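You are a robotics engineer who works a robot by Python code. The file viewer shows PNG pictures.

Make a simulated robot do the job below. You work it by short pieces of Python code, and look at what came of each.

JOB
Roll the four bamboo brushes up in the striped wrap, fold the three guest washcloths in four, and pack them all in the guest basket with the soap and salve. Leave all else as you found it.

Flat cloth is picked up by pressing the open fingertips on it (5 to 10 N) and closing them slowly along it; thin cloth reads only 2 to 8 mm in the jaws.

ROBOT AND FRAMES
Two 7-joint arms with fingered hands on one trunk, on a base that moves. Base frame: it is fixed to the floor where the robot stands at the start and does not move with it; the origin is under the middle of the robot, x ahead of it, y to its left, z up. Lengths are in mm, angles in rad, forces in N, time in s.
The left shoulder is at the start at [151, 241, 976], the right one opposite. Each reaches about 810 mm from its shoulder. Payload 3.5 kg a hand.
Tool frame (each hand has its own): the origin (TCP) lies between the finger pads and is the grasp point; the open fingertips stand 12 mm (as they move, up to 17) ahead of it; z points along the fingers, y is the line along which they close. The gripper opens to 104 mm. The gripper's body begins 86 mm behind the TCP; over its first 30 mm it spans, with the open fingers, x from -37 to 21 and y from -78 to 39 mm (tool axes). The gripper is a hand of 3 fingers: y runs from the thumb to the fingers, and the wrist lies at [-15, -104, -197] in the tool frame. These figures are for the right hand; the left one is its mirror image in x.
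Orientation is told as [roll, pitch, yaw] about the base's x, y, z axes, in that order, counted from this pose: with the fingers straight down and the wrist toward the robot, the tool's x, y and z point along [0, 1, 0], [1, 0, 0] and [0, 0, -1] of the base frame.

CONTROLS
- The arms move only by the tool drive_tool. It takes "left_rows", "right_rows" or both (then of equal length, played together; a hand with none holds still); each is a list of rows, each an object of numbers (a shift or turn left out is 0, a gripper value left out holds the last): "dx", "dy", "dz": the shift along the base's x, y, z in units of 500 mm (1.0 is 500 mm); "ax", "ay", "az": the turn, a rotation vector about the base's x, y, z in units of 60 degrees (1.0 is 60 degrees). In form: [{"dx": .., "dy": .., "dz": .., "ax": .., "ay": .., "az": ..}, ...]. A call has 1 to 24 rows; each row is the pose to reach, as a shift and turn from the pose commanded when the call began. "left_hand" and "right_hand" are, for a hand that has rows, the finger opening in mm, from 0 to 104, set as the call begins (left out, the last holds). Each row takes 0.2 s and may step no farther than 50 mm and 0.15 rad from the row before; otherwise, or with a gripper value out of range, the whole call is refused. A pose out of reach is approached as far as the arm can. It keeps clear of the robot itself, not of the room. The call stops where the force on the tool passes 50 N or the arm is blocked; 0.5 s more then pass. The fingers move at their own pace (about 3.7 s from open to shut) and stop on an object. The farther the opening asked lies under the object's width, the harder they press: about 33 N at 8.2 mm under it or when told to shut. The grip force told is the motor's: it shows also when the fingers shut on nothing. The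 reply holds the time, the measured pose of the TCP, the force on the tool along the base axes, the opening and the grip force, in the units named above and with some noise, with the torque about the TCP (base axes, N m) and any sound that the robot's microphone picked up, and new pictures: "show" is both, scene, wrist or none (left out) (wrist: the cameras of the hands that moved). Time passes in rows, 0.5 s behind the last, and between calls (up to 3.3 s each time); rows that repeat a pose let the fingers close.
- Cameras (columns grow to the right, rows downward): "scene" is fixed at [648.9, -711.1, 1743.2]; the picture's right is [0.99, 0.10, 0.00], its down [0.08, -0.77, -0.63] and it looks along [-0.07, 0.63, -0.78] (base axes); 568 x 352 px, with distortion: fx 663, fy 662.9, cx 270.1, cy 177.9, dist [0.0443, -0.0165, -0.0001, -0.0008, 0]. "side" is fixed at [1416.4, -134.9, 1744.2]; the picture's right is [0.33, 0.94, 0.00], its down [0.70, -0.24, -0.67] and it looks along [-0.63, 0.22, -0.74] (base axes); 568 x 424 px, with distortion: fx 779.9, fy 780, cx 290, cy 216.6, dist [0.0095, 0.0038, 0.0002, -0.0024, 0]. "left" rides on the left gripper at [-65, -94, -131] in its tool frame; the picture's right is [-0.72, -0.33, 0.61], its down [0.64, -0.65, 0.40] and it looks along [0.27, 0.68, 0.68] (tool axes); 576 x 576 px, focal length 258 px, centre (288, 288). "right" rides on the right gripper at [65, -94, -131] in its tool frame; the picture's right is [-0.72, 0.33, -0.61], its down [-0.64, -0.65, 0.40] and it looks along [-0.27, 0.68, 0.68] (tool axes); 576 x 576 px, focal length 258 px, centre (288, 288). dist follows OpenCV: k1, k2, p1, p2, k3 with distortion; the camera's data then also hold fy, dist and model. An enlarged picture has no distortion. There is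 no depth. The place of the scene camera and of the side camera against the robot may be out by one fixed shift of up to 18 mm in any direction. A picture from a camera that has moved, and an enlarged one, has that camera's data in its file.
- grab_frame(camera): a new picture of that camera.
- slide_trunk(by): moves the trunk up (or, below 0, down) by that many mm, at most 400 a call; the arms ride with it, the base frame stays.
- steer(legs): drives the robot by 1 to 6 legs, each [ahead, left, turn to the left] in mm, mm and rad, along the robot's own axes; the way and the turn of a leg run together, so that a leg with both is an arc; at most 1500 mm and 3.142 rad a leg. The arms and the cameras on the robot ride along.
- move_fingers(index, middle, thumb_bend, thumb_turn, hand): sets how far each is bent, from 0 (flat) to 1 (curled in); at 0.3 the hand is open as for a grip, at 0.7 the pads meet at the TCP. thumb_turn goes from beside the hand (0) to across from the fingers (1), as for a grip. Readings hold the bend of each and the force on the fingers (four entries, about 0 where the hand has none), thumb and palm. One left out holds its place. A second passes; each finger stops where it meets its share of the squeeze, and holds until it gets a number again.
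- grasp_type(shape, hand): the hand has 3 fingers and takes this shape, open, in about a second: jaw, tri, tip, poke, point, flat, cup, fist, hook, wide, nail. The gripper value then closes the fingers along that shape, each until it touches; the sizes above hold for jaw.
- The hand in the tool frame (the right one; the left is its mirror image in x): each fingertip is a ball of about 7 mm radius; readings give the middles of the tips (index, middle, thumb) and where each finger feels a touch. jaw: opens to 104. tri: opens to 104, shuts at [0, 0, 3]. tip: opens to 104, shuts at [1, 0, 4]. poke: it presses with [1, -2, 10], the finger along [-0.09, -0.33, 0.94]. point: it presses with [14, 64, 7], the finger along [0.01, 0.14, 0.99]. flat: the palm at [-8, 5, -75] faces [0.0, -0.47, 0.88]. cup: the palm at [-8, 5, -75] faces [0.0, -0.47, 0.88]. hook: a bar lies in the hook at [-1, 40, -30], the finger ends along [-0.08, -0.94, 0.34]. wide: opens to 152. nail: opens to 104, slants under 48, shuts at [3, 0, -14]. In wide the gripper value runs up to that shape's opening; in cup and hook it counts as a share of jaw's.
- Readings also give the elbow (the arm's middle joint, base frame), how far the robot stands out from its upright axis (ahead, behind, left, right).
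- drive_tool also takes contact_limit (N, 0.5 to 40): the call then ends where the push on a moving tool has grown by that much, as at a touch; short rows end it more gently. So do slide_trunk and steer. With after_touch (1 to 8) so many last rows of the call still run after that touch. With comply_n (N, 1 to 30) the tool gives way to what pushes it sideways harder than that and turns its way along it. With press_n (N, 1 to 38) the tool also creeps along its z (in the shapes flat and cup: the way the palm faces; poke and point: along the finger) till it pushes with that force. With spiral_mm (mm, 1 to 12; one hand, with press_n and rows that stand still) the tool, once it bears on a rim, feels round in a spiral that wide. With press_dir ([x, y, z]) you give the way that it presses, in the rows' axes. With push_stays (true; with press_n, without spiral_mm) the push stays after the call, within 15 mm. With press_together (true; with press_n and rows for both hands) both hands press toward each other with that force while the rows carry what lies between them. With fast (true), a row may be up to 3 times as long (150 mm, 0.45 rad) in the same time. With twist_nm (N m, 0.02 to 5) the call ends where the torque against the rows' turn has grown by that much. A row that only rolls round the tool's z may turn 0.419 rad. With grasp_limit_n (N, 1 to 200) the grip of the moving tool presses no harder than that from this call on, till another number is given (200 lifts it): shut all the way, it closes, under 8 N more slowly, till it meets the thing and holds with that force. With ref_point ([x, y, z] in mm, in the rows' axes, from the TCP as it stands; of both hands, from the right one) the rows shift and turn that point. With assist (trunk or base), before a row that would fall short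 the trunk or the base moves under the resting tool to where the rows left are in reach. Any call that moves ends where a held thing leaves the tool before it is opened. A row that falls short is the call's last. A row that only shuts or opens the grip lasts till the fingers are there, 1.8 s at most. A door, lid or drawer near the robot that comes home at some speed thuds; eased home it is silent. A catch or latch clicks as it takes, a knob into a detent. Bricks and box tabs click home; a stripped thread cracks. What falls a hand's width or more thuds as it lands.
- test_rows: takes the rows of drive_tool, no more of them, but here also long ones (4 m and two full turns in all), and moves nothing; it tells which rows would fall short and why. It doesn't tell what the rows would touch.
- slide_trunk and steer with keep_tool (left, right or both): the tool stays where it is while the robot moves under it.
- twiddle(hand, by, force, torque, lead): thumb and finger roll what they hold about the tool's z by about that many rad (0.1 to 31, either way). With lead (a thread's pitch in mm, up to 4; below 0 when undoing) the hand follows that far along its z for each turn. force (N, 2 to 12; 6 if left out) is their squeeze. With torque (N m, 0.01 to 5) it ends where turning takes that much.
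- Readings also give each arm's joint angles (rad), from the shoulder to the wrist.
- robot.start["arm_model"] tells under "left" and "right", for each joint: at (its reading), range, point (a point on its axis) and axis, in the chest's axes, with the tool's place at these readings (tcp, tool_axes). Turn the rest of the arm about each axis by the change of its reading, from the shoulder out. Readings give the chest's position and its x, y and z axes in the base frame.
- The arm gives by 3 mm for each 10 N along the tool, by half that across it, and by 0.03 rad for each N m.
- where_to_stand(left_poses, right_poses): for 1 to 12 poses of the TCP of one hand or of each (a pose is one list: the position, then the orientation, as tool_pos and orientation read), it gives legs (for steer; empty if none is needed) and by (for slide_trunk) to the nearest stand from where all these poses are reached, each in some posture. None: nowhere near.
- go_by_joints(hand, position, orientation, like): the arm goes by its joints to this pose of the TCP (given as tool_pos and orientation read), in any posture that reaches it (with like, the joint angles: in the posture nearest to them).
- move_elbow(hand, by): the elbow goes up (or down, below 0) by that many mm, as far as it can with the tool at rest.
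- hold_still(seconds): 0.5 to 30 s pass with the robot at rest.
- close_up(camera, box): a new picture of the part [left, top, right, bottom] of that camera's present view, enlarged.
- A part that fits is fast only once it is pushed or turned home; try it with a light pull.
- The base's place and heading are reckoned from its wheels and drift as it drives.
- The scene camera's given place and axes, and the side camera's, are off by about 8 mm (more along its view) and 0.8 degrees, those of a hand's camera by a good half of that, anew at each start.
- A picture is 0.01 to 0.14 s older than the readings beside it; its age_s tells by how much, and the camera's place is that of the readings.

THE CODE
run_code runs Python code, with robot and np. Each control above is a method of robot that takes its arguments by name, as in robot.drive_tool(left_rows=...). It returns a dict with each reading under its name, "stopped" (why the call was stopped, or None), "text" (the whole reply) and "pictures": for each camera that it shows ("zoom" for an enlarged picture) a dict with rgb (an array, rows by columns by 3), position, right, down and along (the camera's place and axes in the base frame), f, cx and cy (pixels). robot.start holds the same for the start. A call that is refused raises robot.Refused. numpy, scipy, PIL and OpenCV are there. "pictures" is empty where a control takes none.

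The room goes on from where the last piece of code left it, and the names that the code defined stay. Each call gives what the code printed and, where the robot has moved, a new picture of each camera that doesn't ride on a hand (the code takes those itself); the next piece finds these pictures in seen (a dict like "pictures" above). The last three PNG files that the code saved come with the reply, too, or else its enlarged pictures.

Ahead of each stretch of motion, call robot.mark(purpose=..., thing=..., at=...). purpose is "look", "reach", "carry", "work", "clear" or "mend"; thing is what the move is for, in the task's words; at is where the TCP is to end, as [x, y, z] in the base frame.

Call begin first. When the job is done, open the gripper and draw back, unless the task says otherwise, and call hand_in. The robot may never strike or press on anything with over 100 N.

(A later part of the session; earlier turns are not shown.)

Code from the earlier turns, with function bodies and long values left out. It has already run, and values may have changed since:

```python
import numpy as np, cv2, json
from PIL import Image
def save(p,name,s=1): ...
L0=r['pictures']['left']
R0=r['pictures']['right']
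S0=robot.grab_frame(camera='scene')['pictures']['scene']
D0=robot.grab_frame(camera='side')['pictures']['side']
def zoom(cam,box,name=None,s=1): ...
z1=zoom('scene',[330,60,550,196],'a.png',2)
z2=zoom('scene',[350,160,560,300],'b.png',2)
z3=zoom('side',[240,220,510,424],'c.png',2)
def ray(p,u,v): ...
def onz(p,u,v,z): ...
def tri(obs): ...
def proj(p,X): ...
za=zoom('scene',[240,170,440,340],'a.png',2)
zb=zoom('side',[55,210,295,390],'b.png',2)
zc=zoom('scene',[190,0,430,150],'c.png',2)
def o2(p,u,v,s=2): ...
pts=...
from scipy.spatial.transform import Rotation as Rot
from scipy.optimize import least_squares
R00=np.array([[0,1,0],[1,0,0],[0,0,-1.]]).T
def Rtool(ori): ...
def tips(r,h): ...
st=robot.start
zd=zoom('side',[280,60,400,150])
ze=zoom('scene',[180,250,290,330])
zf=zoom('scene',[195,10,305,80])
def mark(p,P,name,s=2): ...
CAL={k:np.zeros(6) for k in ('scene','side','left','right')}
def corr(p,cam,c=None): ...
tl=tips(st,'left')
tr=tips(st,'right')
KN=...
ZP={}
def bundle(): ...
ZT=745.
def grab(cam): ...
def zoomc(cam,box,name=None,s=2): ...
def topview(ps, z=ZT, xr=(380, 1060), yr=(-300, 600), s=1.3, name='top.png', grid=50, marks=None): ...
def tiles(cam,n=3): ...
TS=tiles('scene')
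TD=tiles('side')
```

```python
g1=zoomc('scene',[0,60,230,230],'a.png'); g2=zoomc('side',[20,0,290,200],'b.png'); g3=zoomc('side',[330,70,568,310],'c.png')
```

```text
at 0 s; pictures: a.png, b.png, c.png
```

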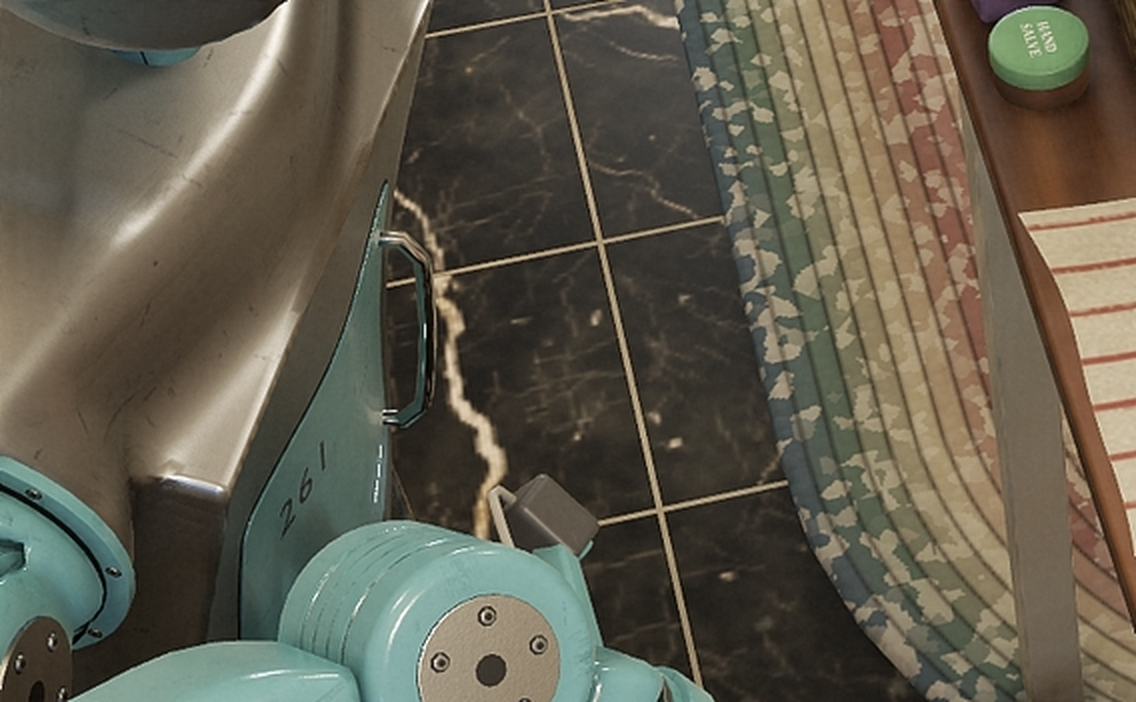

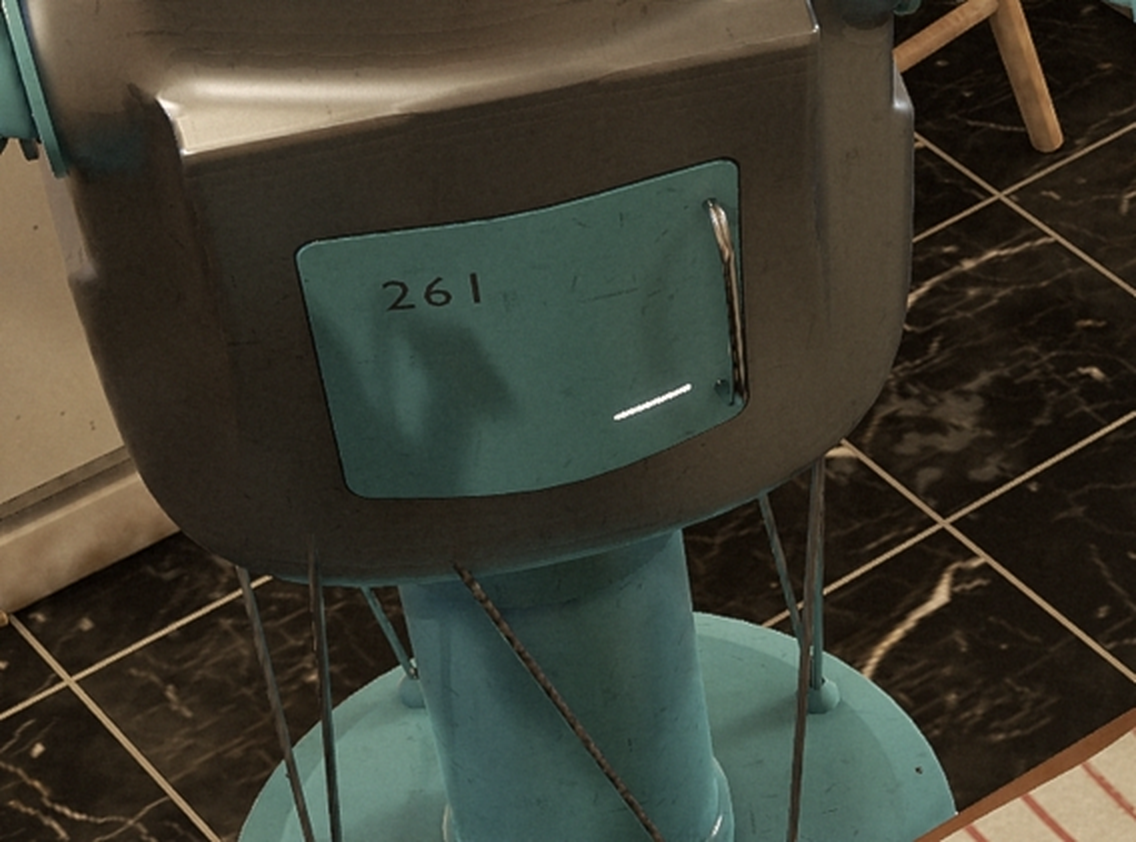

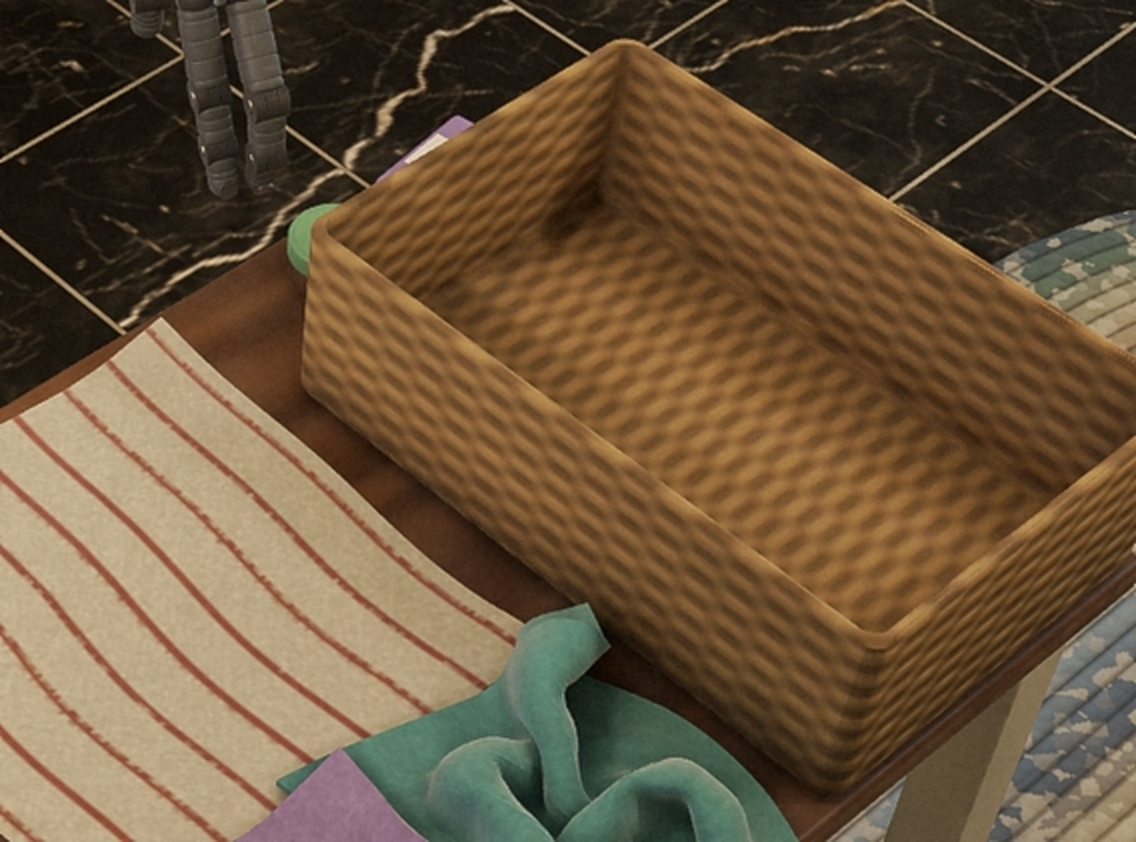

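```python
def T(*obs): return tri([o2(*o) for o in obs])
print('panel TR',T((g1,388,185),(g2,738,162)),'handle',T((g1,385,238),(g2,710,205)),T((g1,388,416),(g2,722,386)))
print('shoulder corner',T((g1,222,488),(g2,185,152)))
zcC=corr(zc,'scene'); zaC=corr(za,'scene'); zbC=corr(zb,'side'); z2C=corr(z2,'scene'); zfC=corr(zf,'scene'); z1C=corr(z1,'scene'); z3C=corr(z3,'side')
bNR=T((zcC,335,263),(g3,318,222)); bFR=T((zcC,1095,120),(g3,875,642)); print(bNR,bFR)
zb_=(bNR[0][2]+bFR[0][2])/2
def P(p,u,v,z,s=2): return onz(*o2(p,u,v,s),z)
bNL=P(g3,625,42,zb_); print(bNL)
cNR=P(zaC,368,657,ZT); cFR=P(z2C,990,522,ZT); cNL=P(zfC,50,270,ZT); print(cNR,cFR,cNL)
print(np.degrees(np.arctan2(*(cFR-cNR)[[1,0]])),np.degrees(np.arctan2(*(cNL-cNR)[[1,0]]))-90,np.linalg.norm(cFR-cNR),np.linalg.norm(cNL-cNR))
```

```text
panel TR (array([196.6,  98.6, 874.6]), [1.8, 1.8]) handle (array([194.7,  84.7, 854.5]), [1.0, 1.0]) (array([163.7,  86.3, 727.8]), [1.2, 1.2])
shoulder corner (array([ 223.6, -132.2,  951.8]), [0.5, 0.5])
(array([515.6, 281.9, 854.3]), [1.4, 1.4]) (array([834. , 402.9, 855. ]), [0.7, 0.7])
[436.7 485.1 854.6]
[ 623.2 -236.1  745. ] [1030.2  -75.8  745. ] [353.2 455.5 745. ]
21.492515923019116 21.32827352129162 437.3794472323556 742.4441508501545
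at 0 s; pictures: none, as the robot has not moved
```

```python
TH=np.radians(21.4); O=np.array([623.,-236.,0]); EU=np.array([np.cos(TH),np.sin(TH),0]); EV=np.array([-np.sin(TH),np.cos(TH),0]); EZ=np.array([0,0,1.])
RT=np.array([EU,EV,EZ]).T
def W(u,v,h=0): return O+u*EU+v*EV+(ZT+h)*EZ
def U(X): d=np.array(X,float)-O; return np.array([d@EU,d@EV,d[2]-ZT])
for q in [(150,100),(160,150),(190,210),(230,250),(143,50)]: print('rug',U(onz(S0,*q,0)))
print('robot',U([0,0,0]))
for k in pts: print(k,U(tri([(corr(p,p['cam']),u,v) for p,u,v in pts[k]])[0]))
def pose(u,v,h,roll=0,pitch=0,yaw=0): return [float(a) for a in W(u,v,h)]+[roll,pitch,yaw+TH]
r=robot.where_to_stand(left_poses=[pose(5,470,5,0,-.5),pose(280,470,5),pose(370,470,5),pose(380,620,30),pose(40,680,15),pose(60,470,30,0,.5)],
  right_poses=[pose(5,260,5,0,-.5),pose(280,260,5),pose(400,30,5),pose(420,250,5),pose(50,120,5),pose(60,260,30,0,.5)])
print(r['text'])
```

```text
rug [-105.3 1385.9 -745. ]
rug [-110.9 1130.2 -745. ]
rug [ -60.3  846.8 -745. ]
rug [  29.7  662.4 -745. ]
rug [ -87.2 1674.4 -745. ]
robot [-493.9  447.  -745. ]
b1end [ 53.3 197.6   6.5]
b2end [102.9 190.2   6.6]
b3end [139.6 193.1   6.8]
b4end [197.8 213.    7.8]
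b1tip [47.5 29.3  7.2]
b2tip [96.9 22.3  7.7]
b3tip [138.2  24.8   7. ]
b4tip [191.2  45.4   8.7]
wrapNR [  3.7 235.8   1.6]
wrapNL [  6.5 495.6   1.3]
tabNR [ 1.8  1.5 -3.2]
tealC [267.3 336.3   6.4]
purpC [278.4 363.8  18. ]
tealF [471.6 346.5   1.8]
orC [397.3 180.8  49.3]
salve [ 39.4 586.9  27.7]
legs: None
by: None
at 0 s; pictures: scene, side
```

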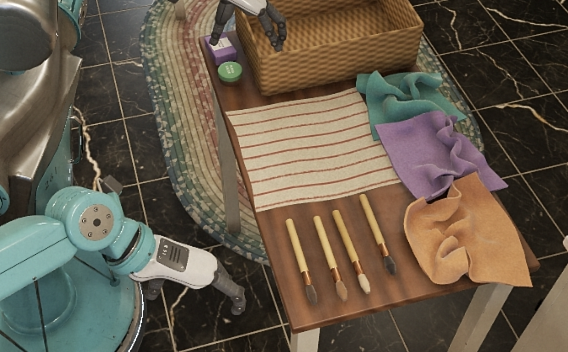

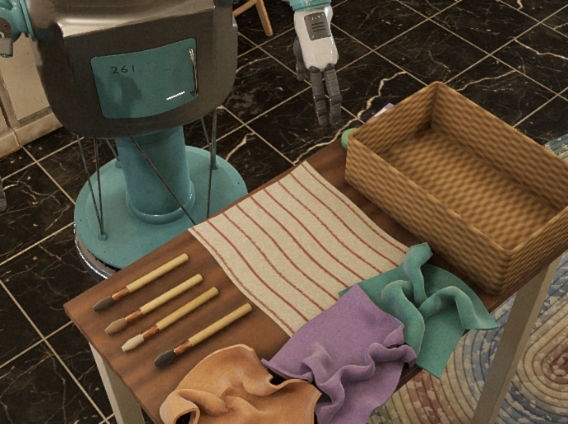

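```python
AM=robot.start['arm_model']
def fk(h,q,full=False):
    m=AM[h]; R=np.eye(3); t=np.zeros(3); pl=[]; ax=[]
    for i in range(7):
        p=np.array(m['point'][i]); a=np.array(m['axis'][i]); a=a/np.linalg.norm(a)
        pl.append(R@p+t); ax.append(R@a)
        Ri=Rot.from_rotvec(a*(q[i]-m['at'][i])).as_matrix()
        t=R@(p-Ri@p)+t; R=R@Ri
    X=R@np.array(m['tcp'])+t; Rt=R@np.array(m['tool_axes']).T
    return (X,Rt,np.array(pl),np.array(ax)) if full else (X,Rt)
def ik(h,X,R,q0=None,it=80):
    m=AM[h]; lo,hi=np.array(m['range']).T; q=np.array(m['at'] if q0 is None else q0,float)
    for _ in range(it):
        x,Rt,pl,ax=fk(h,q,True); e=np.r_[X-x,200*Rot.from_matrix(R@Rt.T).as_rotvec()]
        if np.linalg.norm(e)<0.5: break
        J=np.r_[np.cross(ax,x-pl).T,200*ax.T]; w=np.ones(7)
        for k in range(2):
            Jw=J*w; dq=w*(Jw.T@np.linalg.solve(Jw@Jw.T+100*np.eye(6),e))
            bad=((q>=hi-0.031)&(dq>0))|((q<=lo+0.031)&(dq<0))
            if not bad.any(): break
            w[bad]=0
        q=np.clip(q+dq*min(1,0.3/np.abs(dq).max()),lo+0.03,hi-0.03)
    return q,np.linalg.norm(e)
def chestpose(bu,bv,cx,cz,tilt):
    Rc=RT@Rot.from_rotvec([0,tilt,0]).as_matrix(); pc=W(bu+cx,bv,cz-ZT); return pc,Rc
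def reach(h,ps,ch):
    pc,Rc=ch; X=Rc.T@(np.array(ps[:3])-pc); R=Rc.T@Rtool(ps[3:]); q,e=ik(h,X,R); return q,e
for (bu,cx,cz,tilt) in [(-400,133,983,.377),(-360,133,983,.377),(-330,60,1090,.17),(-290,0,1150,0)]:
    ch=chestpose(bu,330,cx,cz,tilt); print(bu,cx,cz)
    for h,v in (('right',260),('right',60),('left',470)):
        for pit in (-0.8,-0.4,0,0.4,0.8):
            print('  ',h,v,pit,''.join('#' if reach(h,pose(u,v,10,0,pit),ch)[1]<2 else '.' for u in range(-40,481,40)))
for L,Rr in [([pose(5,470,5),pose(280,470,5)],[pose(5,260,5),pose(280,260,5),pose(50,120,5)]),([pose(20,470,5),pose(370,470,5)],[pose(20,260,5),pose(400,180,5),pose(50,120,5)])]:
    print(robot.where_to_stand(left_poses=L,right_poses=Rr)['text'])
```

```text
-400 133 983
code11:23: RuntimeWarning: divide by zero encountered in scalar divide
  q=np.clip(q+dq*min(1,0.3/np.abs(dq).max()),lo+0.03,hi-0.03)
   right 260 -0.8 ..............
   right 260 -0.4 ..............
   right 260 0 ..............
   right 260 0.4 ..............
   right 260 0.8 ..............
   right 60 -0.8 ..............
   right 60 -0.4 .......#####..
   right 60 0 ....#######...
   right 60 0.4 ..#######.....
   right 60 0.8 #######.......
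   left 470 -0.8 ..............
   left 470 -0.4 .....####.....
   left 470 0 ...#####......
   left 470 0.4 .#####........
   left 470 0.8 ####..........
-360 133 983
   right 260 -0.8 ..............
   right 260 -0.4 ..............
   right 260 0 ..............
   right 260 0.4 ..............
   right 260 0.8 ..............
   right 60 -0.8 ..............
   right 60 -0.4 ........#####.
   right 60 0 .....#######..
   right 60 0.4 ...#######....
   right 60 0.8 ########......
   left 470 -0.8 ..............
   left 470 -0.4 ......####....
   left 470 0 ....#####.....
   left 470 0.4 ..#####.......
   left 470 0.8 #####.........
-330 60 1090
   right 260 -0.8 ..............
   right 260 -0.4 ..............
   right 260 0 ..............
   right 260 0.4 ..............
   right 260 0.8 ..............
   right 60 -0.8 ..............
   right 60 -0.4 ..............
   right 60 0 ...######.....
   right 60 0.4 .######.......
   right 60 0.8 #####.........
   left 470 -0.8 #.............
   left 470 -0.4 ..............
   left 470 0 ..............
   left 470 0.4 ..............
   left 470 0.8 ..............
-290 0 1150
   right 260 -0.8 ..............
   right 260 -0.4 ..............
   right 260 0 ..............
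   right 260 0.4 ..............
   right 260 0.8 ..............
   right 60 -0.8 ..............
   right 60 -0.4 ..............
   right 60 0 ..............
   right 60 0.4 ..............
   right 60 0.8 ..............
   left 470 -0.8 #.............
   left 470 -0.4 ..............
   left 470 0 ..............
   left 470 0.4 ..............
   left 470 0.8 ..............
legs: [[75.0, 300.0, 0.0]]
by: 0.0
legs: None
by: None
at 0 s; pictures: scene, side
```

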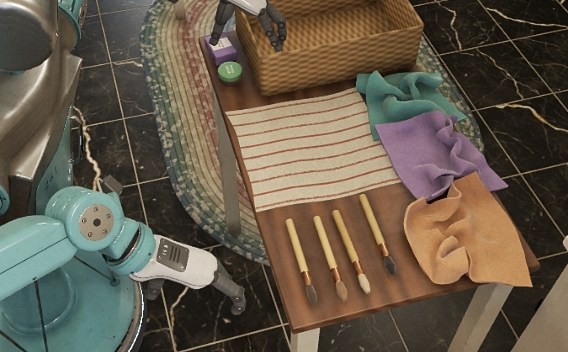

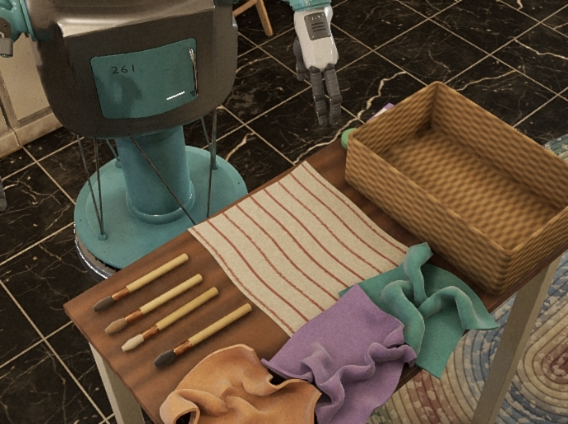

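```python
def rv(a,t):
    K=np.array([[0,-a[2],a[1]],[a[2],0,-a[0]],[-a[1],a[0],0]]); return np.eye(3)+np.sin(t)*K+(1-np.cos(t))*K@K
AMP={h:(np.array(AM[h]['point']),np.array(AM[h]['axis'])/np.linalg.norm(AM[h]['axis'],axis=1)[:,None],np.array(AM[h]['at']),np.array(AM[h]['tcp']),np.array(AM[h]['tool_axes']).T,np.array(AM[h]['range']).T) for h in AM}
def fk(h,q,full=False):
    Pn,A,at,tcp,TA,_=AMP[h]; R=np.eye(3); t=np.zeros(3); pl=np.zeros((7,3)); ax=np.zeros((7,3))
    for i in range(7):
        pl[i]=R@Pn[i]+t; ax[i]=R@A[i]; Ri=rv(A[i],q[i]-at[i]); t=R@(Pn[i]-Ri@Pn[i])+t; R=R@Ri
    X=R@tcp+t; Rt=R@TA
    return (X,Rt,pl,ax) if full else (X,Rt)
def ik(h,X,R,q0=None):
    lo,hi=AMP[h][5]; q0=np.clip(AMP[h][2] if q0 is None else q0,lo+.021,hi-.021)
    def f(q):
        x,Rt=fk(h,q); return np.r_[x-X,200*Rot.from_matrix(Rt@R.T).as_rotvec()]
    def J(q):
        x,Rt,pl,ax=fk(h,q,True); return np.r_[np.cross(ax,x-pl).T,200*ax.T]
    s=least_squares(f,q0,J,bounds=(lo+.02,hi-.02),max_nfev=40,ftol=1e-4,xtol=1e-4)
    return s.x,np.linalg.norm(s.fun)
for h in AM:
    print(h,fk(h,np.zeros(7),True))
ch=chestpose(-400,330,133,983,.377)
for ps in (pose(200,260,10),pose(40,260,10),pose(0,60,10)):
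    q,e=reach('right',ps,ch); print(np.round(q,2).tolist(),e)
np.set_printoptions(precision=2)
```

```text
left (array([ -15.4,  225.4, -800.5]), array([[-0. ,  0.8, -0.6],
       [ 1. ,  0. ,  0. ],
       [ 0. , -0.6, -0.8]]), array([[  20. ,  173.5,    0. ],
       [  20. ,  240.5,    0. ],
       [  20. ,  240.5,  -90.5],
       [  48.7,  240.5, -301.6],
       [  20. ,  240.5, -390.8],
       [  20. ,  240.4, -580.1],
       [  19.9,  240.5, -635.1]]), array([[ 0., -1.,  0.],
       [ 1.,  0.,  0.],
       [ 0., -0.,  1.],
       [ 0., -1.,  0.],
       [ 0., -0.,  1.],
       [ 0., -1., -0.],
       [-0., -0.,  1.]]))
right (array([ -15.4, -225.2, -800.4]), array([[ 0. ,  0.8, -0.6],
       [ 1. , -0. ,  0. ],
       [-0. , -0.6, -0.8]]), array([[  20. , -173.5,    0. ],
       [  20. , -240.5,    0. ],
       [  20.1, -240.5,  -90.5],
       [  48.7, -240.5, -301.6],
       [  20. , -240.4, -390.7],
       [  19.9, -240.5, -580. ],
       [  19.9, -240.3, -635. ]]), array([[ 0., -1.,  0.],
       [-1.,  0., -0.],
       [ 0.,  0., -1.],
       [-0., -1., -0.],
       [ 0.,  0., -1.],
       [-0., -1., -0.],
       [-0.,  0., -1.]]))
[-1.13, 2.55, 1.42, 2.01, -2.24, 1.29, -1.6] 23.028563157986074
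[-1.13, 2.55, 1.43, 2.49, -2.21, 1.59, -1.23] 24.203350748921842
[0.04, 1.99, 0.14, 2.49, -1.93, 0.85, -1.92] 61.3522593382288
at 0 s; pictures: none, as the robot has not moved
```

```python
Z0={h:fk(h,np.zeros(7),True) for h in AM}
def wrap(a): return (a+np.pi)%(2*np.pi)-np.pi
def ik_all(h,X,R,psis=np.radians(np.arange(-30,151,7.5))):
    x0,R0_,pl,ax=Z0[h]; sg=1 if h=='left' else -1; lo,hi=AMP[h][5]
    S=pl[1]; Wr0=pl[5]; M=R@R0_.T; Wr=X-M@(x0-Wr0); d=Wr-S; L=np.linalg.norm(d)
    a=pl[3]-S; b=Wr0-pl[3]; la,lb=np.linalg.norm(a),np.linalg.norm(b)
    c=(L*L-la*la-lb*lb)/(2*la*lb)
    if abs(c)>1: return []
    q4=np.arccos(c)+np.arctan2(a[0],-a[2])+np.arctan2(-b[0],-b[2])
    if not lo[3]<q4<hi[3]: return []
    R4=rv(np.array([0,-1.,0]),q4); w=a+R4@b; n=d/L
    e0=a-w*(a@w)/(w@w); e0/=np.linalg.norm(e0); B0=np.array([w/np.linalg.norm(w),e0,np.cross(w/np.linalg.norm(w),e0)]).T
    dn=np.array([0,0,-1.]); dn=dn-n*(dn@n); dn/=np.linalg.norm(dn); ot=np.cross(n,dn)*sg
    out=[]
    for ps in psis:
        e=np.cos(ps)*dn+np.sin(ps)*ot; Rs=np.array([n,e,np.cross(n,e)]).T@B0.T
        y1,x2,z3=Rot.from_matrix(Rs).as_euler('YXZ')
        Rw=(Rs@R4).T@M; za_,yb,zc_=Rot.from_matrix(Rw).as_euler('ZYZ')
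        for (A1,A2,A3) in ((y1,x2,z3),(y1+np.pi,np.pi-x2,z3+np.pi)):
            for (B1,B2,B3) in ((za_,yb,zc_),(za_+np.pi,-yb,zc_+np.pi)):
                q=wrap(np.array([-A1,sg*A2,sg*A3,q4,sg*B1,-B2,sg*B3]))
                m=min((q-lo).min(),(hi-q).min())
                if m>0: out.append((ps,q,m,S+Rs@a))
    return out
def sols(h,ps,ch):
    pc,Rc=ch; return [(a,q,m,Rc@e+pc) for a,q,m,e in ik_all(h,Rc.T@(np.array(ps[:3])-pc),Rc.T@Rtool(ps[3:]))]
ch=chestpose(-400,330,133,983,.377)
for a,q,m,e in sols('right',pose(200,260,10),ch): print(round(np.degrees(a)),q,round(m,2),U(e),fk('right',q)[0])
```

```text
0 [ 0.89 -0.35 -0.27  1.93 -0.39 -1.87  0.12] 0.05 [-86.89 200.65  -0.3 ] [518.13 -70.03 -40.06]
7 [ 0.92 -0.25 -0.34  1.93 -0.29 -1.9   0.23] 0.1 [-75.18 174.3   -2.98] [518.12 -70.03 -40.07]
7 [ 0.92 -0.25 -0.34  1.93  2.85  1.9  -2.91] 0.01 [-75.18 174.3   -2.98] [518.01 -70.2  -40.01]
15 [ 0.96 -0.16 -0.41  1.93 -0.18 -1.93  0.35] 0.08 [-63.22 147.96  -1.88] [518.12 -70.03 -40.08]
22 [ 1.01 -0.06 -0.49  1.93 -0.07 -1.94  0.46] 0.06 [-51.2  122.06   2.98] [518.11 -70.03 -40.08]
30 [ 1.06  0.03 -0.57  1.93  0.04 -1.95  0.58] 0.06 [-39.35  97.06  11.52] [518.1  -70.04 -40.09]
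38 [ 1.12  0.11 -0.65  1.93  0.16 -1.93  0.7 ] 0.07 [-27.85  73.39  23.59] [518.09 -70.04 -40.1 ]
45 [ 1.19  0.19 -0.74  1.93  0.27 -1.91  0.82] 0.1 [-16.9   51.44  38.98] [518.09 -70.05 -40.11]
53 [ 1.26  0.26 -0.84  1.93  0.37 -1.88  0.93] 0.13 [-6.7  31.59 57.44] [518.08 -70.06 -40.12]
53 [ 1.26  0.26 -0.84  1.93 -2.77  1.88 -2.21] 0.09 [-6.7  31.59 57.44] [518.02 -70.19 -39.96]
60 [ 1.35  0.33 -0.94  1.93  0.47 -1.83  1.04] 0.18 [ 2.59 14.19 78.64] [518.07 -70.07 -40.12]
60 [ 1.35  0.33 -0.94  1.93 -2.67  1.83 -2.11] 0.18 [ 2.59 14.19 78.64] [518.02 -70.19 -39.96]
68 [ 1.44  0.38 -1.06  1.93  0.56 -1.78  1.14] 0.23 [ 10.81  -0.47 102.22] [518.06 -70.08 -40.13]
68 [ 1.44  0.38 -1.06  1.93 -2.58  1.78 -2.01] 0.23 [ 10.81  -0.47 102.22] [518.01 -70.18 -39.95]
75 [ 1.54  0.43 -1.18  1.93  0.65 -1.71  1.23] 0.29 [ 17.8  -12.13 127.78] [518.05 -70.1  -40.13]
75 [ 1.54  0.43 -1.18  1.93 -2.5   1.71 -1.91] 0.29 [ 17.8  -12.13 127.78] [518.01 -70.17 -39.94]
82 [ 1.65  0.46 -1.3   1.93  0.72 -1.64  1.31] 0.36 [ 23.46 -20.61 154.88] [518.05 -70.11 -40.13]
82 [ 1.65  0.46 -1.3   1.93 -2.42  1.64 -1.83] 0.36 [ 23.46 -20.61 154.88] [518.   -70.16 -39.94]
90 [ 1.76  0.48 -1.44  1.93  0.8  -1.57  1.4 ] 0.44 [ 27.69 -25.75 183.06] [518.04 -70.12 -40.13]
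90 [ 1.76  0.48 -1.44  1.93 -2.35  1.57 -1.75] 0.44 [ 27.69 -25.75 183.06] [517.99 -70.15 -39.94]
98 [ 1.88  0.49 -1.57  1.93  0.86 -1.48  1.47] 0.52 [ 30.42 -27.46 211.84] [518.03 -70.14 -40.13]
98 [ 1.88  0.49 -1.57  1.93 -2.28  1.48 -1.67] 0.52 [ 30.42 -27.46 211.84] [517.98 -70.14 -39.94]
105 [ 2.    0.48 -1.71  1.93  0.92 -1.4   1.54] 0.58 [ 31.59 -25.73 240.72] [518.02 -70.15 -40.13]
105 [ 2.    0.48 -1.71  1.93 -2.22  1.4  -1.6 ] 0.58 [ 31.59 -25.73 240.72] [517.98 -70.14 -39.94]
112 [ 2.11  0.46 -1.84  1.93  0.98 -1.31  1.61] 0.58 [ 31.19 -20.56 269.21] [518.02 -70.16 -40.13]
112 [ 2.11  0.46 -1.84  1.93 -2.16  1.31 -1.53] 0.58 [ 31.19 -20.56 269.21] [517.97 -70.13 -39.95]
120 [ 2.22  0.43 -1.97  1.93  1.03 -1.21  1.67] 0.58 [ 29.23 -12.06 296.82] [518.01 -70.18 -40.13]
120 [ 2.22  0.43 -1.97  1.93 -2.12  1.21 -1.47] 0.58 [ 29.23 -12.06 296.82] [517.96 -70.12 -39.95]
128 [ 2.32  0.38 -2.09  1.93  1.07 -1.12  1.73] 0.48 [ 25.73  -0.37 323.08] [518.01 -70.19 -40.13]
128 [ 2.32  0.38 -2.09  1.93 -2.07  1.12 -1.41] 0.48 [ 25.73  -0.37 323.08] [517.95 -70.11 -39.96]
135 [ 2.42  0.33 -2.2   1.93  1.11 -1.02  1.79] 0.37 [ 20.77  14.31 347.54] [518.   -70.2  -40.13]
135 [ 2.42  0.33 -2.2   1.93 -2.03  1.02 -1.35] 0.37 [ 20.77  14.31 347.54] [517.95 -70.1  -39.97]
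142 [ 2.5   0.26 -2.3   1.93  1.15 -0.92  1.85] 0.26 [ 14.42  31.72 369.79] [518.   -70.21 -40.12]
142 [ 2.5   0.26 -2.3   1.93 -1.99  0.92 -1.3 ] 0.26 [ 14.42  31.72 369.79] [517.95 -70.09 -39.98]
150 [ 2.57  0.19 -2.4   1.93  1.18 -0.82  1.9 ] 0.17 [  6.79  51.58 389.43] [517.99 -70.21 -40.12]
150 [ 2.57  0.19 -2.4   1.93 -1.96  0.82 -1.24] 0.17 [  6.79  51.58 389.43] [517.94 -70.09 -39.99]
at 0 s; pictures: none, as the robot has not moved
```

```python
def marg(h,ps,ch,fam=None):
    s=[m for a,q,m,e in sols(h,ps,ch) if 0.7<a<2.2 and q[1]<1.45 and (q[5]>0 if h=='right' else q[5]<0)==(fam=='same')] if fam else [m for a,q,m,e in sols(h,ps,ch) if 0.7<a<2.2 and q[1]<1.45]
    return max(s) if s else -1
for (bu,cx,cz,tilt) in [(-400,133,983,.377),(-330,60,1090,.17),(-280,0,1150,0)]:
    ch=chestpose(bu,330,cx,cz,tilt); print(bu,cx,cz)
    for h,v in (('right',260),('right',60),('left',470)):
        for pit in (-0.8,-0.4,0,0.4,0.8):
            ms=[[marg(h,pose(u,v,10,0,pit),ch,f) for u in range(-40,481,40)] for f in ('same','other')]
            print('  ',h,v,pit,'\t',' | '.join(''.join('.' if m<0 else str(min(9,int(m*10))) for m in mm) for mm in ms))
```

```text
-400 133 983
   right 260 -0.8 	 ...01233322223 | ...01234677764
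   right 260 -0.4 	 ....1111222342 | ....1235677652
   right 260 0 	 ..0124577764.. | ..0124577764..
   right 260 0.4 	 0124667664.... | 0124667664....
   right 260 0.8 	 34665553...... | 34665553......
   right 60 -0.8 	 .....011110001 | .....013468999
   right 60 -0.4 	 ......00112346 | .....023579996
   right 60 0 	 ....12467763.. | ....12468998..
   right 60 0.4 	 ..13466542.... | ..13467777....
   right 60 0.8 	 13545431...... | 13545544......
   left 470 -0.8 	 ....0123568986 | ....0122111112
   left 470 -0.4 	 .....124579875 | .....001112345
   left 470 0 	 ...013467886.. | ...013467786..
   left 470 0.4 	 .013566776.... | .013566764....
   left 470 0.8 	 23565554...... | 23565553......
-330 60 1090
   right 260 -0.8 	 .233456555554. | .233456787654.
   right 260 -0.4 	 .012100..0013. | .012345677654.
   right 260 0 	 .0123445565... | .0123568765...
   right 260 0.4 	 1235677652.... | 1235677652....
   right 260 0.8 	 4566665....... | 4566665.......
   right 60 -0.8 	 1112335544457. | 1112335679998.
   right 60 -0.4 	 ...00......01. | ...0124578998.
   right 60 0 	 ...123346663.. | ...124579996..
   right 60 0.4 	 .023576541.... | .023578886....
   right 60 0.8 	 24565430...... | 24566665......
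   left 470 -0.8 	 1122345679876. | 1122345555555.
   left 470 -0.4 	 ..01234579876. | ..0100.....02.
   left 470 0 	 ..0124579875.. | ..0123445675..
   left 470 0.4 	 0124577875.... | 0124577864....
   left 470 0.8 	 34666664...... | 34666652......
-280 0 1150
   right 260 -0.8 	 .03467776653.. | .03467777653..
   right 260 -0.4 	 023221000..1.. | 023456787654..
   right 260 0 	 11122334453... | 12345777653...
   right 260 0.4 	 235677754..... | 235677754.....
   right 260 0.8 	 5667653....... | 5667653.......
   right 60 -0.8 	 244456788897.. | 244456789996..
   right 60 -0.4 	 112210........ | 112234679998..
   right 60 0 	 ...00123565... | .0124579997...
   right 60 0.4 	 123567653..... | 123568898.....
   right 60 0.8 	 4576531....... | 4576676.......
   left 470 -0.8 	 .24556799875.. | .24556777765..
   left 470 -0.4 	 112345679876.. | 1122110.......
   left 470 0 	 01234679876... | ..001223456...
   left 470 0.4 	 124578876..... | 124577875.....
   left 470 0.8 	 4677765....... | 4677753.......
at 0 s; pictures: none, as the robot has not moved
```

```python
LAST={'r':robot.start}
def show(r,hs=('left','right')):
    LAST['r']=r
    print('t',r.get('clock'),'stopped:',r['stopped'], ('sound: '+str(r['sound'])) if r.get('sound') else '')
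    for h in hs:
        if h+'_tool_pos' not in r: continue
        Rr=RT.T@Rtool(r[h+'_orientation'])@R00.T
        print(' ',h,'uvh',U(r[h+'_tool_pos']).round(1),'rpy',Rot.from_matrix(Rr).as_euler('xyz').round(2),'F',(RT.T@np.array(r[h+'_wrist_force'])).round(1),'gap',r[h+'_finger_gap'],'grip',r[h+'_finger_force'],'q',np.round(r[h+'_joint angles'],2),'elb',U(r[h+'_elbow']).round(0))
robot.mark(purpose='reach',thing='bamboo brushes',at=[490,-284,1080])
r=robot.slide_trunk(by=160); print(r['text']); show(r)
```

```text
clock: 2.5
left_tool_pos: [501.1, 221.1, 1095.4]
left_orientation: [0.002, 0.004, 0.0]
left_wrist_force: [0.2, 0.2, 0.2]
left_ft_torque: [-0.03, 0.02, -0.03]
left_finger_gap: 103.7
left_finger_force: 0.0
left_shape: jaw
left_bend: [0.3, 0.3, 0.3, 0.97]
left_finger forces: [0.0, 0.0, 0.1, 0.0, 0.1, 0.0]
left_fingertips: [[-6.0, 57.9, 2.7], [10.3, 59.0, 4.5], [0.4, -58.6, 1.6]]
left_joint angles: [-0.164, 2.478, 0.583, 2.066, 1.752, -0.855, 1.105]
left_elbow: [193.0, 414.0, 1364.0]
right_tool_pos: [491.4, -283.7, 1070.3]
right_orientation: [0.0, 0.003, 0.002]
right_wrist_force: [0.1, -0.4, 0.1]
right_ft_torque: [0.06, 0.03, 0.03]
right_finger_gap: 103.7
right_finger_force: 0.1
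right_shape: jaw
right_bend: [0.3, 0.3, 0.3, 0.97]
right_finger forces: [0.0, 0.0, 0.0, 0.0, 0.0, 0.0]
right_fingertips: [[6.5, 57.0, 3.2], [-11.0, 59.4, 4.1], [-0.2, -59.1, 2.2]]
right_joint angles: [-0.091, 2.288, 0.428, 2.126, -1.491, 0.845, -2.147]
right_elbow: [167.0, -460.0, 1332.0]
trunk travel left (down, up): [-238.0, 516.0]
robot x, y, heading: [1.8, -0.8, -0.002]
stands out: [580.0, 240.0, 490.0, 540.0]
chest position: [66.5, 0.0, 1143.2]
chest axes: [[0.983, 0.0, -0.1837], [0.0, 1.0, 0.0], [0.1837, 0.0, 0.983]]
t 2.5 stopped: None 
  left uvh [ 53.3 470.1 350.4] rpy [ 0.    0.   -0.37] F [0.3 0.1 0.2] gap 103.7 grip 0.0 q [-0.16  2.48  0.58  2.07  1.75 -0.86  1.1 ] elb [-163.  762.  619.]
  right uvh [-139.9    3.6  325.3] rpy [ 0.    0.   -0.37] F [-0.1 -0.4  0.1] gap 103.7 grip 0.1 q [-0.09  2.29  0.43  2.13 -1.49  0.84 -2.15] elb [-506.  -42.  587.]
at 3 s; pictures: scene, side
```

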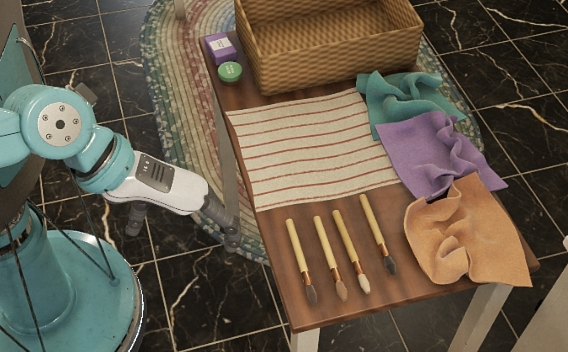

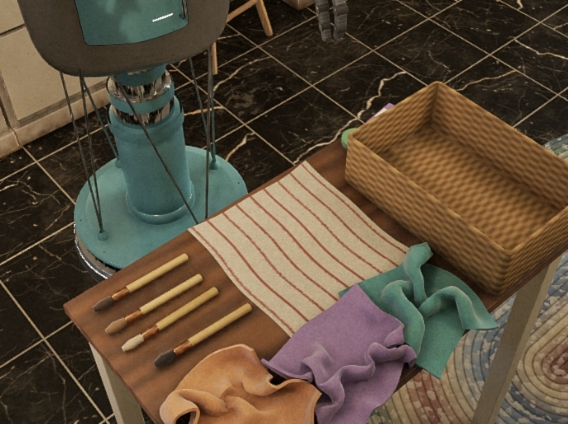

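```python
for bu in (-350,-320):
    ch=chestpose(bu,330,65,1143,.185); print(bu)
    for h,v in (('right',260),('right',100),('left',470),('left',650)):
        for pit in (-0.8,-0.4,0,0.4,0.8):
            ms=[[marg(h,pose(u,v,10,0,pit),ch,f) for u in range(-40,481,40)] for f in ('same','other')]
            print('  ',h,v,pit,'\t',' | '.join(''.join('.' if m<0 else str(min(9,int(m*10))) for m in mm) for mm in ms))
```

```text
-350
   right 260 -0.8 	 135567766653.. | 135567877653..
   right 260 -0.4 	 223221000.01.. | 223446787654..
   right 260 0 	 12222334553... | 12345677653...
   right 260 0.4 	 235677654..... | 235677654.....
   right 260 0.8 	 5766652....... | 5766652.......
   right 100 -0.8 	 333456777787.. | 333456789997..
   right 100 -0.4 	 00110......... | 001234579998..
   right 100 0 	 ...00123566... | .0124578998...
   right 100 0.4 	 123568753..... | 123568888.....
   right 100 0.8 	 4576542....... | 4576666.......
   left 470 -0.8 	 344456789876.. | 344456777766..
   left 470 -0.4 	 112235679876.. | 1122100.......
   left 470 0 	 00234579876... | .0011234566...
   left 470 0.4 	 124577876..... | 124577875.....
   left 470 0.8 	 4666665....... | 4666653.......
   left 650 -0.8 	 344556799983.. | 344556788996..
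   left 650 -0.4 	 112345679997.. | 1122110...01..
   left 650 0 	 01234679997... | 01112234662...
   left 650 0.4 	 124579997..... | 124576531.....
   left 650 0.8 	 4676676....... | 4654320.......
-320
   right 260 -0.8 	 024566776665.. | 024566777765..
   right 260 -0.4 	 022322100..02. | 0223456787653.
   right 260 0 	 01222333455... | 01234578765...
   right 260 0.4 	 1245777653.... | 1245777653....
   right 260 0.8 	 4676665....... | 4676665.......
   right 100 -0.8 	 3334456777786. | 3334456789986.
   right 100 -0.4 	 001110........ | 0011234679997.
   right 100 0 	 ....01234565.. | ..0134579996..
   right 100 0.4 	 0124578653.... | 0124578887....
   right 100 0.8 	 34676531...... | 34676665......
   left 470 -0.8 	 1344556799875. | 1344556777665.
   left 470 -0.4 	 0112345689875. | 01122100....0.
   left 470 0 	 .01234689875.. | ..0012234565..
   left 470 0.4 	 0134678875.... | 0134678864....
   left 470 0.8 	 35666664...... | 35666652......
   left 650 -0.8 	 3444556899972. | 3444556888995.
   left 650 -0.4 	 1112345689996. | 11122110...02.
   left 650 0 	 .01234689995.. | .01112335651..
   left 650 0.4 	 0134679996.... | 0134666430....
   left 650 0.8 	 35676674...... | 3565431.......
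at 3 s; pictures: none, as the robot has not moved
```

```python
def goto_base(u,v,head=TH,**kw):
    x,y,hd=LAST['r']['robot x, y, heading']; t=head-hd; d=W(u,v)[:2]-np.array([x,y])
    d=np.array([[np.cos(hd),np.sin(hd)],[-np.sin(hd),np.cos(hd)]])@d
    if abs(t)>1e-3: d=np.linalg.solve(np.array([[np.sin(t)/t,-(1-np.cos(t))/t],[(1-np.cos(t))/t,np.sin(t)/t]]),d)
    return robot.steer(legs=[[float(d[0]),float(d[1]),float(t)]],**kw)
robot.mark(purpose='reach',thing='bamboo brushes',at=[float(a) for a in W(146,36,325)])
r=goto_base(-345,320); show(r); print(r['robot x, y, heading'],U(list(r['robot x, y, heading'][:2])+[0]),r['chest position'])
L1=grab('left'); R1=grab('right'); save(L1,'l.png',1.5); save(R1,'r.png',1.5)
```

```text
t 4.4 stopped: None 
  left uvh [152.7 537.7 351.1] rpy [ 0.  0. -0.] F [0.1 0.6 0.2] gap 103.7 grip 0.0 q [-0.16  2.48  0.58  2.07  1.75 -0.86  1.11] elb [-156.  731.  619.]
  right uvh [142.   33.1 326.1] rpy [ 0.  0. -0.] F [0.4 0.  0. ] gap 103.7 grip 0.0 q [-0.09  2.29  0.43  2.13 -1.49  0.85 -2.15] elb [-182. -142.  587.]
[184.8, -65.1, 0.372] [-345.63  319.01 -745.  ] [244.4, -43.0, 1143.3]
at 4 s; pictures: scene, side, l.png, r.png
```

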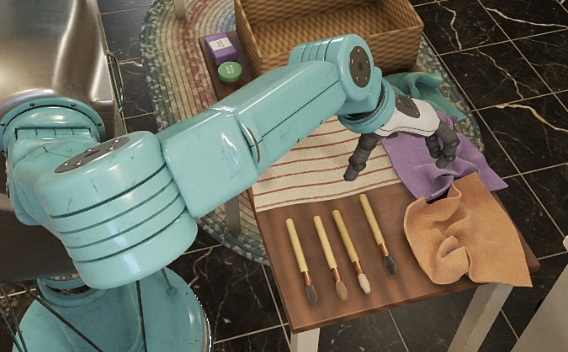

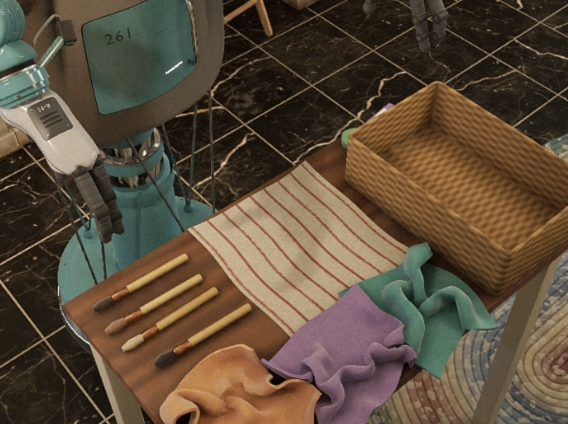

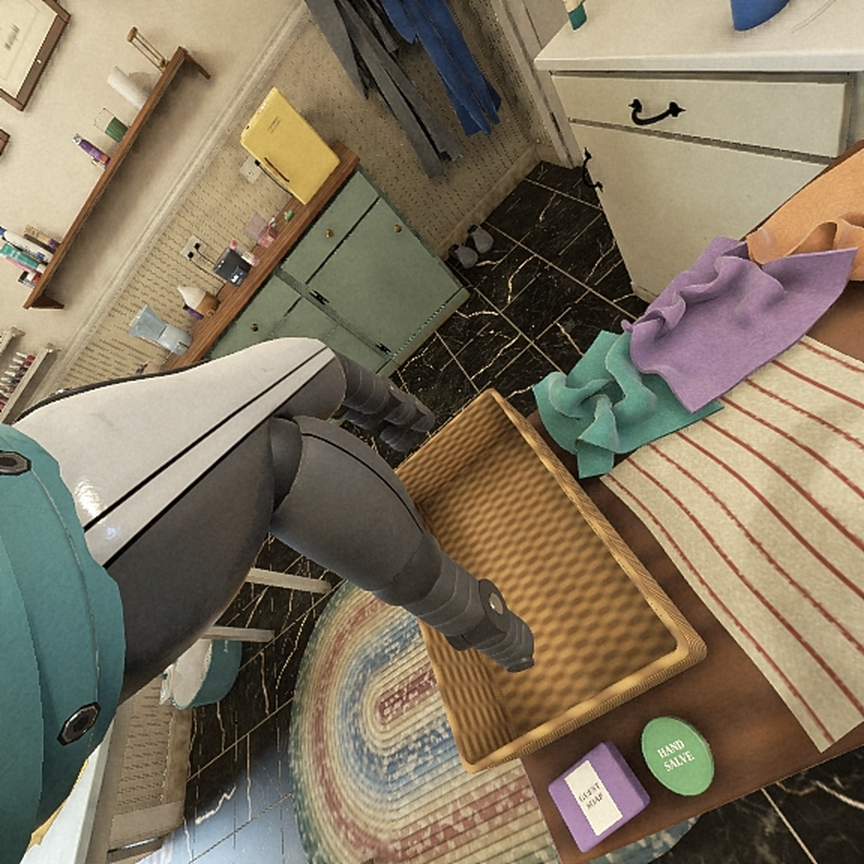

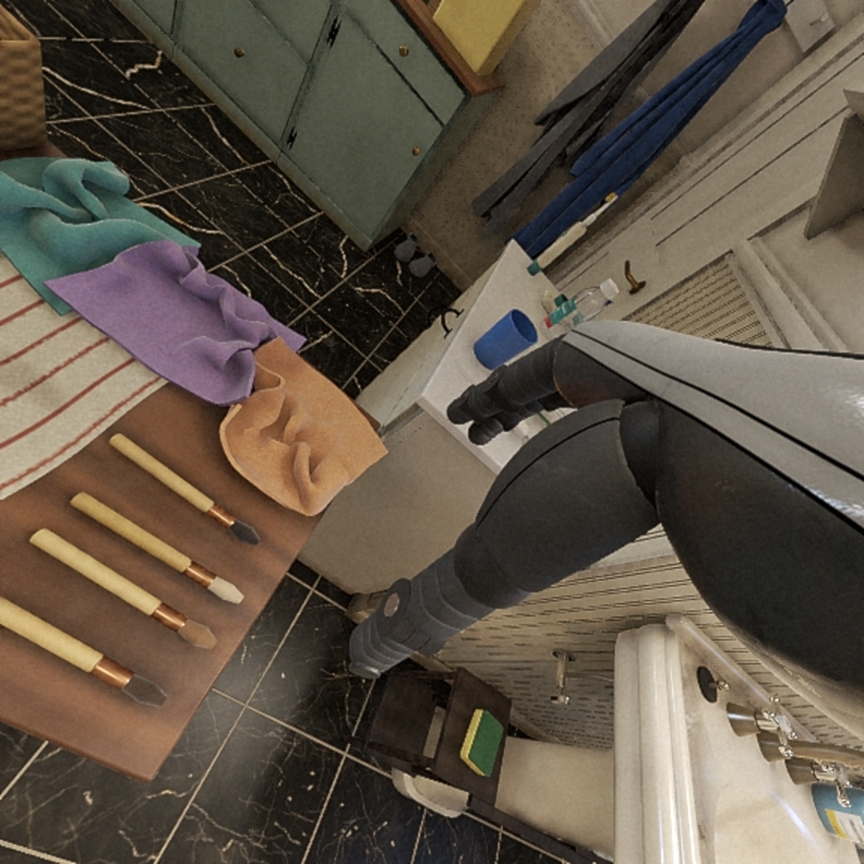

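```python
PX={k:tri([(corr(p,p['cam']),u,v) for p,u,v in pts[k]])[0] for k in pts}
for k,p,u,v in [('b2end',R1,35,538),('b3end',R1,76,500),('b4end',R1,115,440),('b1tip',R1,164,698),('b2tip',R1,214,642),('b3tip',R1,241,598),('b4tip',R1,258,540),('tealC',R1,61,314),('purpC',R1,45,283),('tealC',L1,723,404),('purpC',L1,691,412),('salve',L1,677,755),('wrapNL',L1,822,751)]:
    print(k,(U(P(p,u,v,PX[k][2],1.5))-U(PX[k])).round(1))
r=LAST['r']
h1=zoomc('side',[60,180,160,255]); mark(h1,tips(r,'right'),'a.png'); h2=zoomc('scene',[335,110,475,195]); mark(h2,tips(r,'right'),'b.png'); h3=zoomc('side',[355,0,455,75]); mark(h3,tips(r,'left'),'c.png')
```

```text
b2end [-5.7  3.   0. ]
b3end [-4.7  2.9  0. ]
b4end [-3.7  2.8  0. ]
b1tip [-0.7  3.8  0. ]
b2tip [-1.1  3.5  0. ]
b3tip [-1.1  3.9  0. ]
b4tip [-0.5  4.5  0. ]
tealC [-1.5  5.1  0. ]
purpC [-2.1  3.8  0. ]
tealC [2.1 1.8 0. ]
purpC [-0.1  4.2  0. ]
salve [-1.8  2.1  0. ]
wrapNL [-1.2  1.3  0. ]
at 4 s; pictures: a.png, b.png, c.png
```

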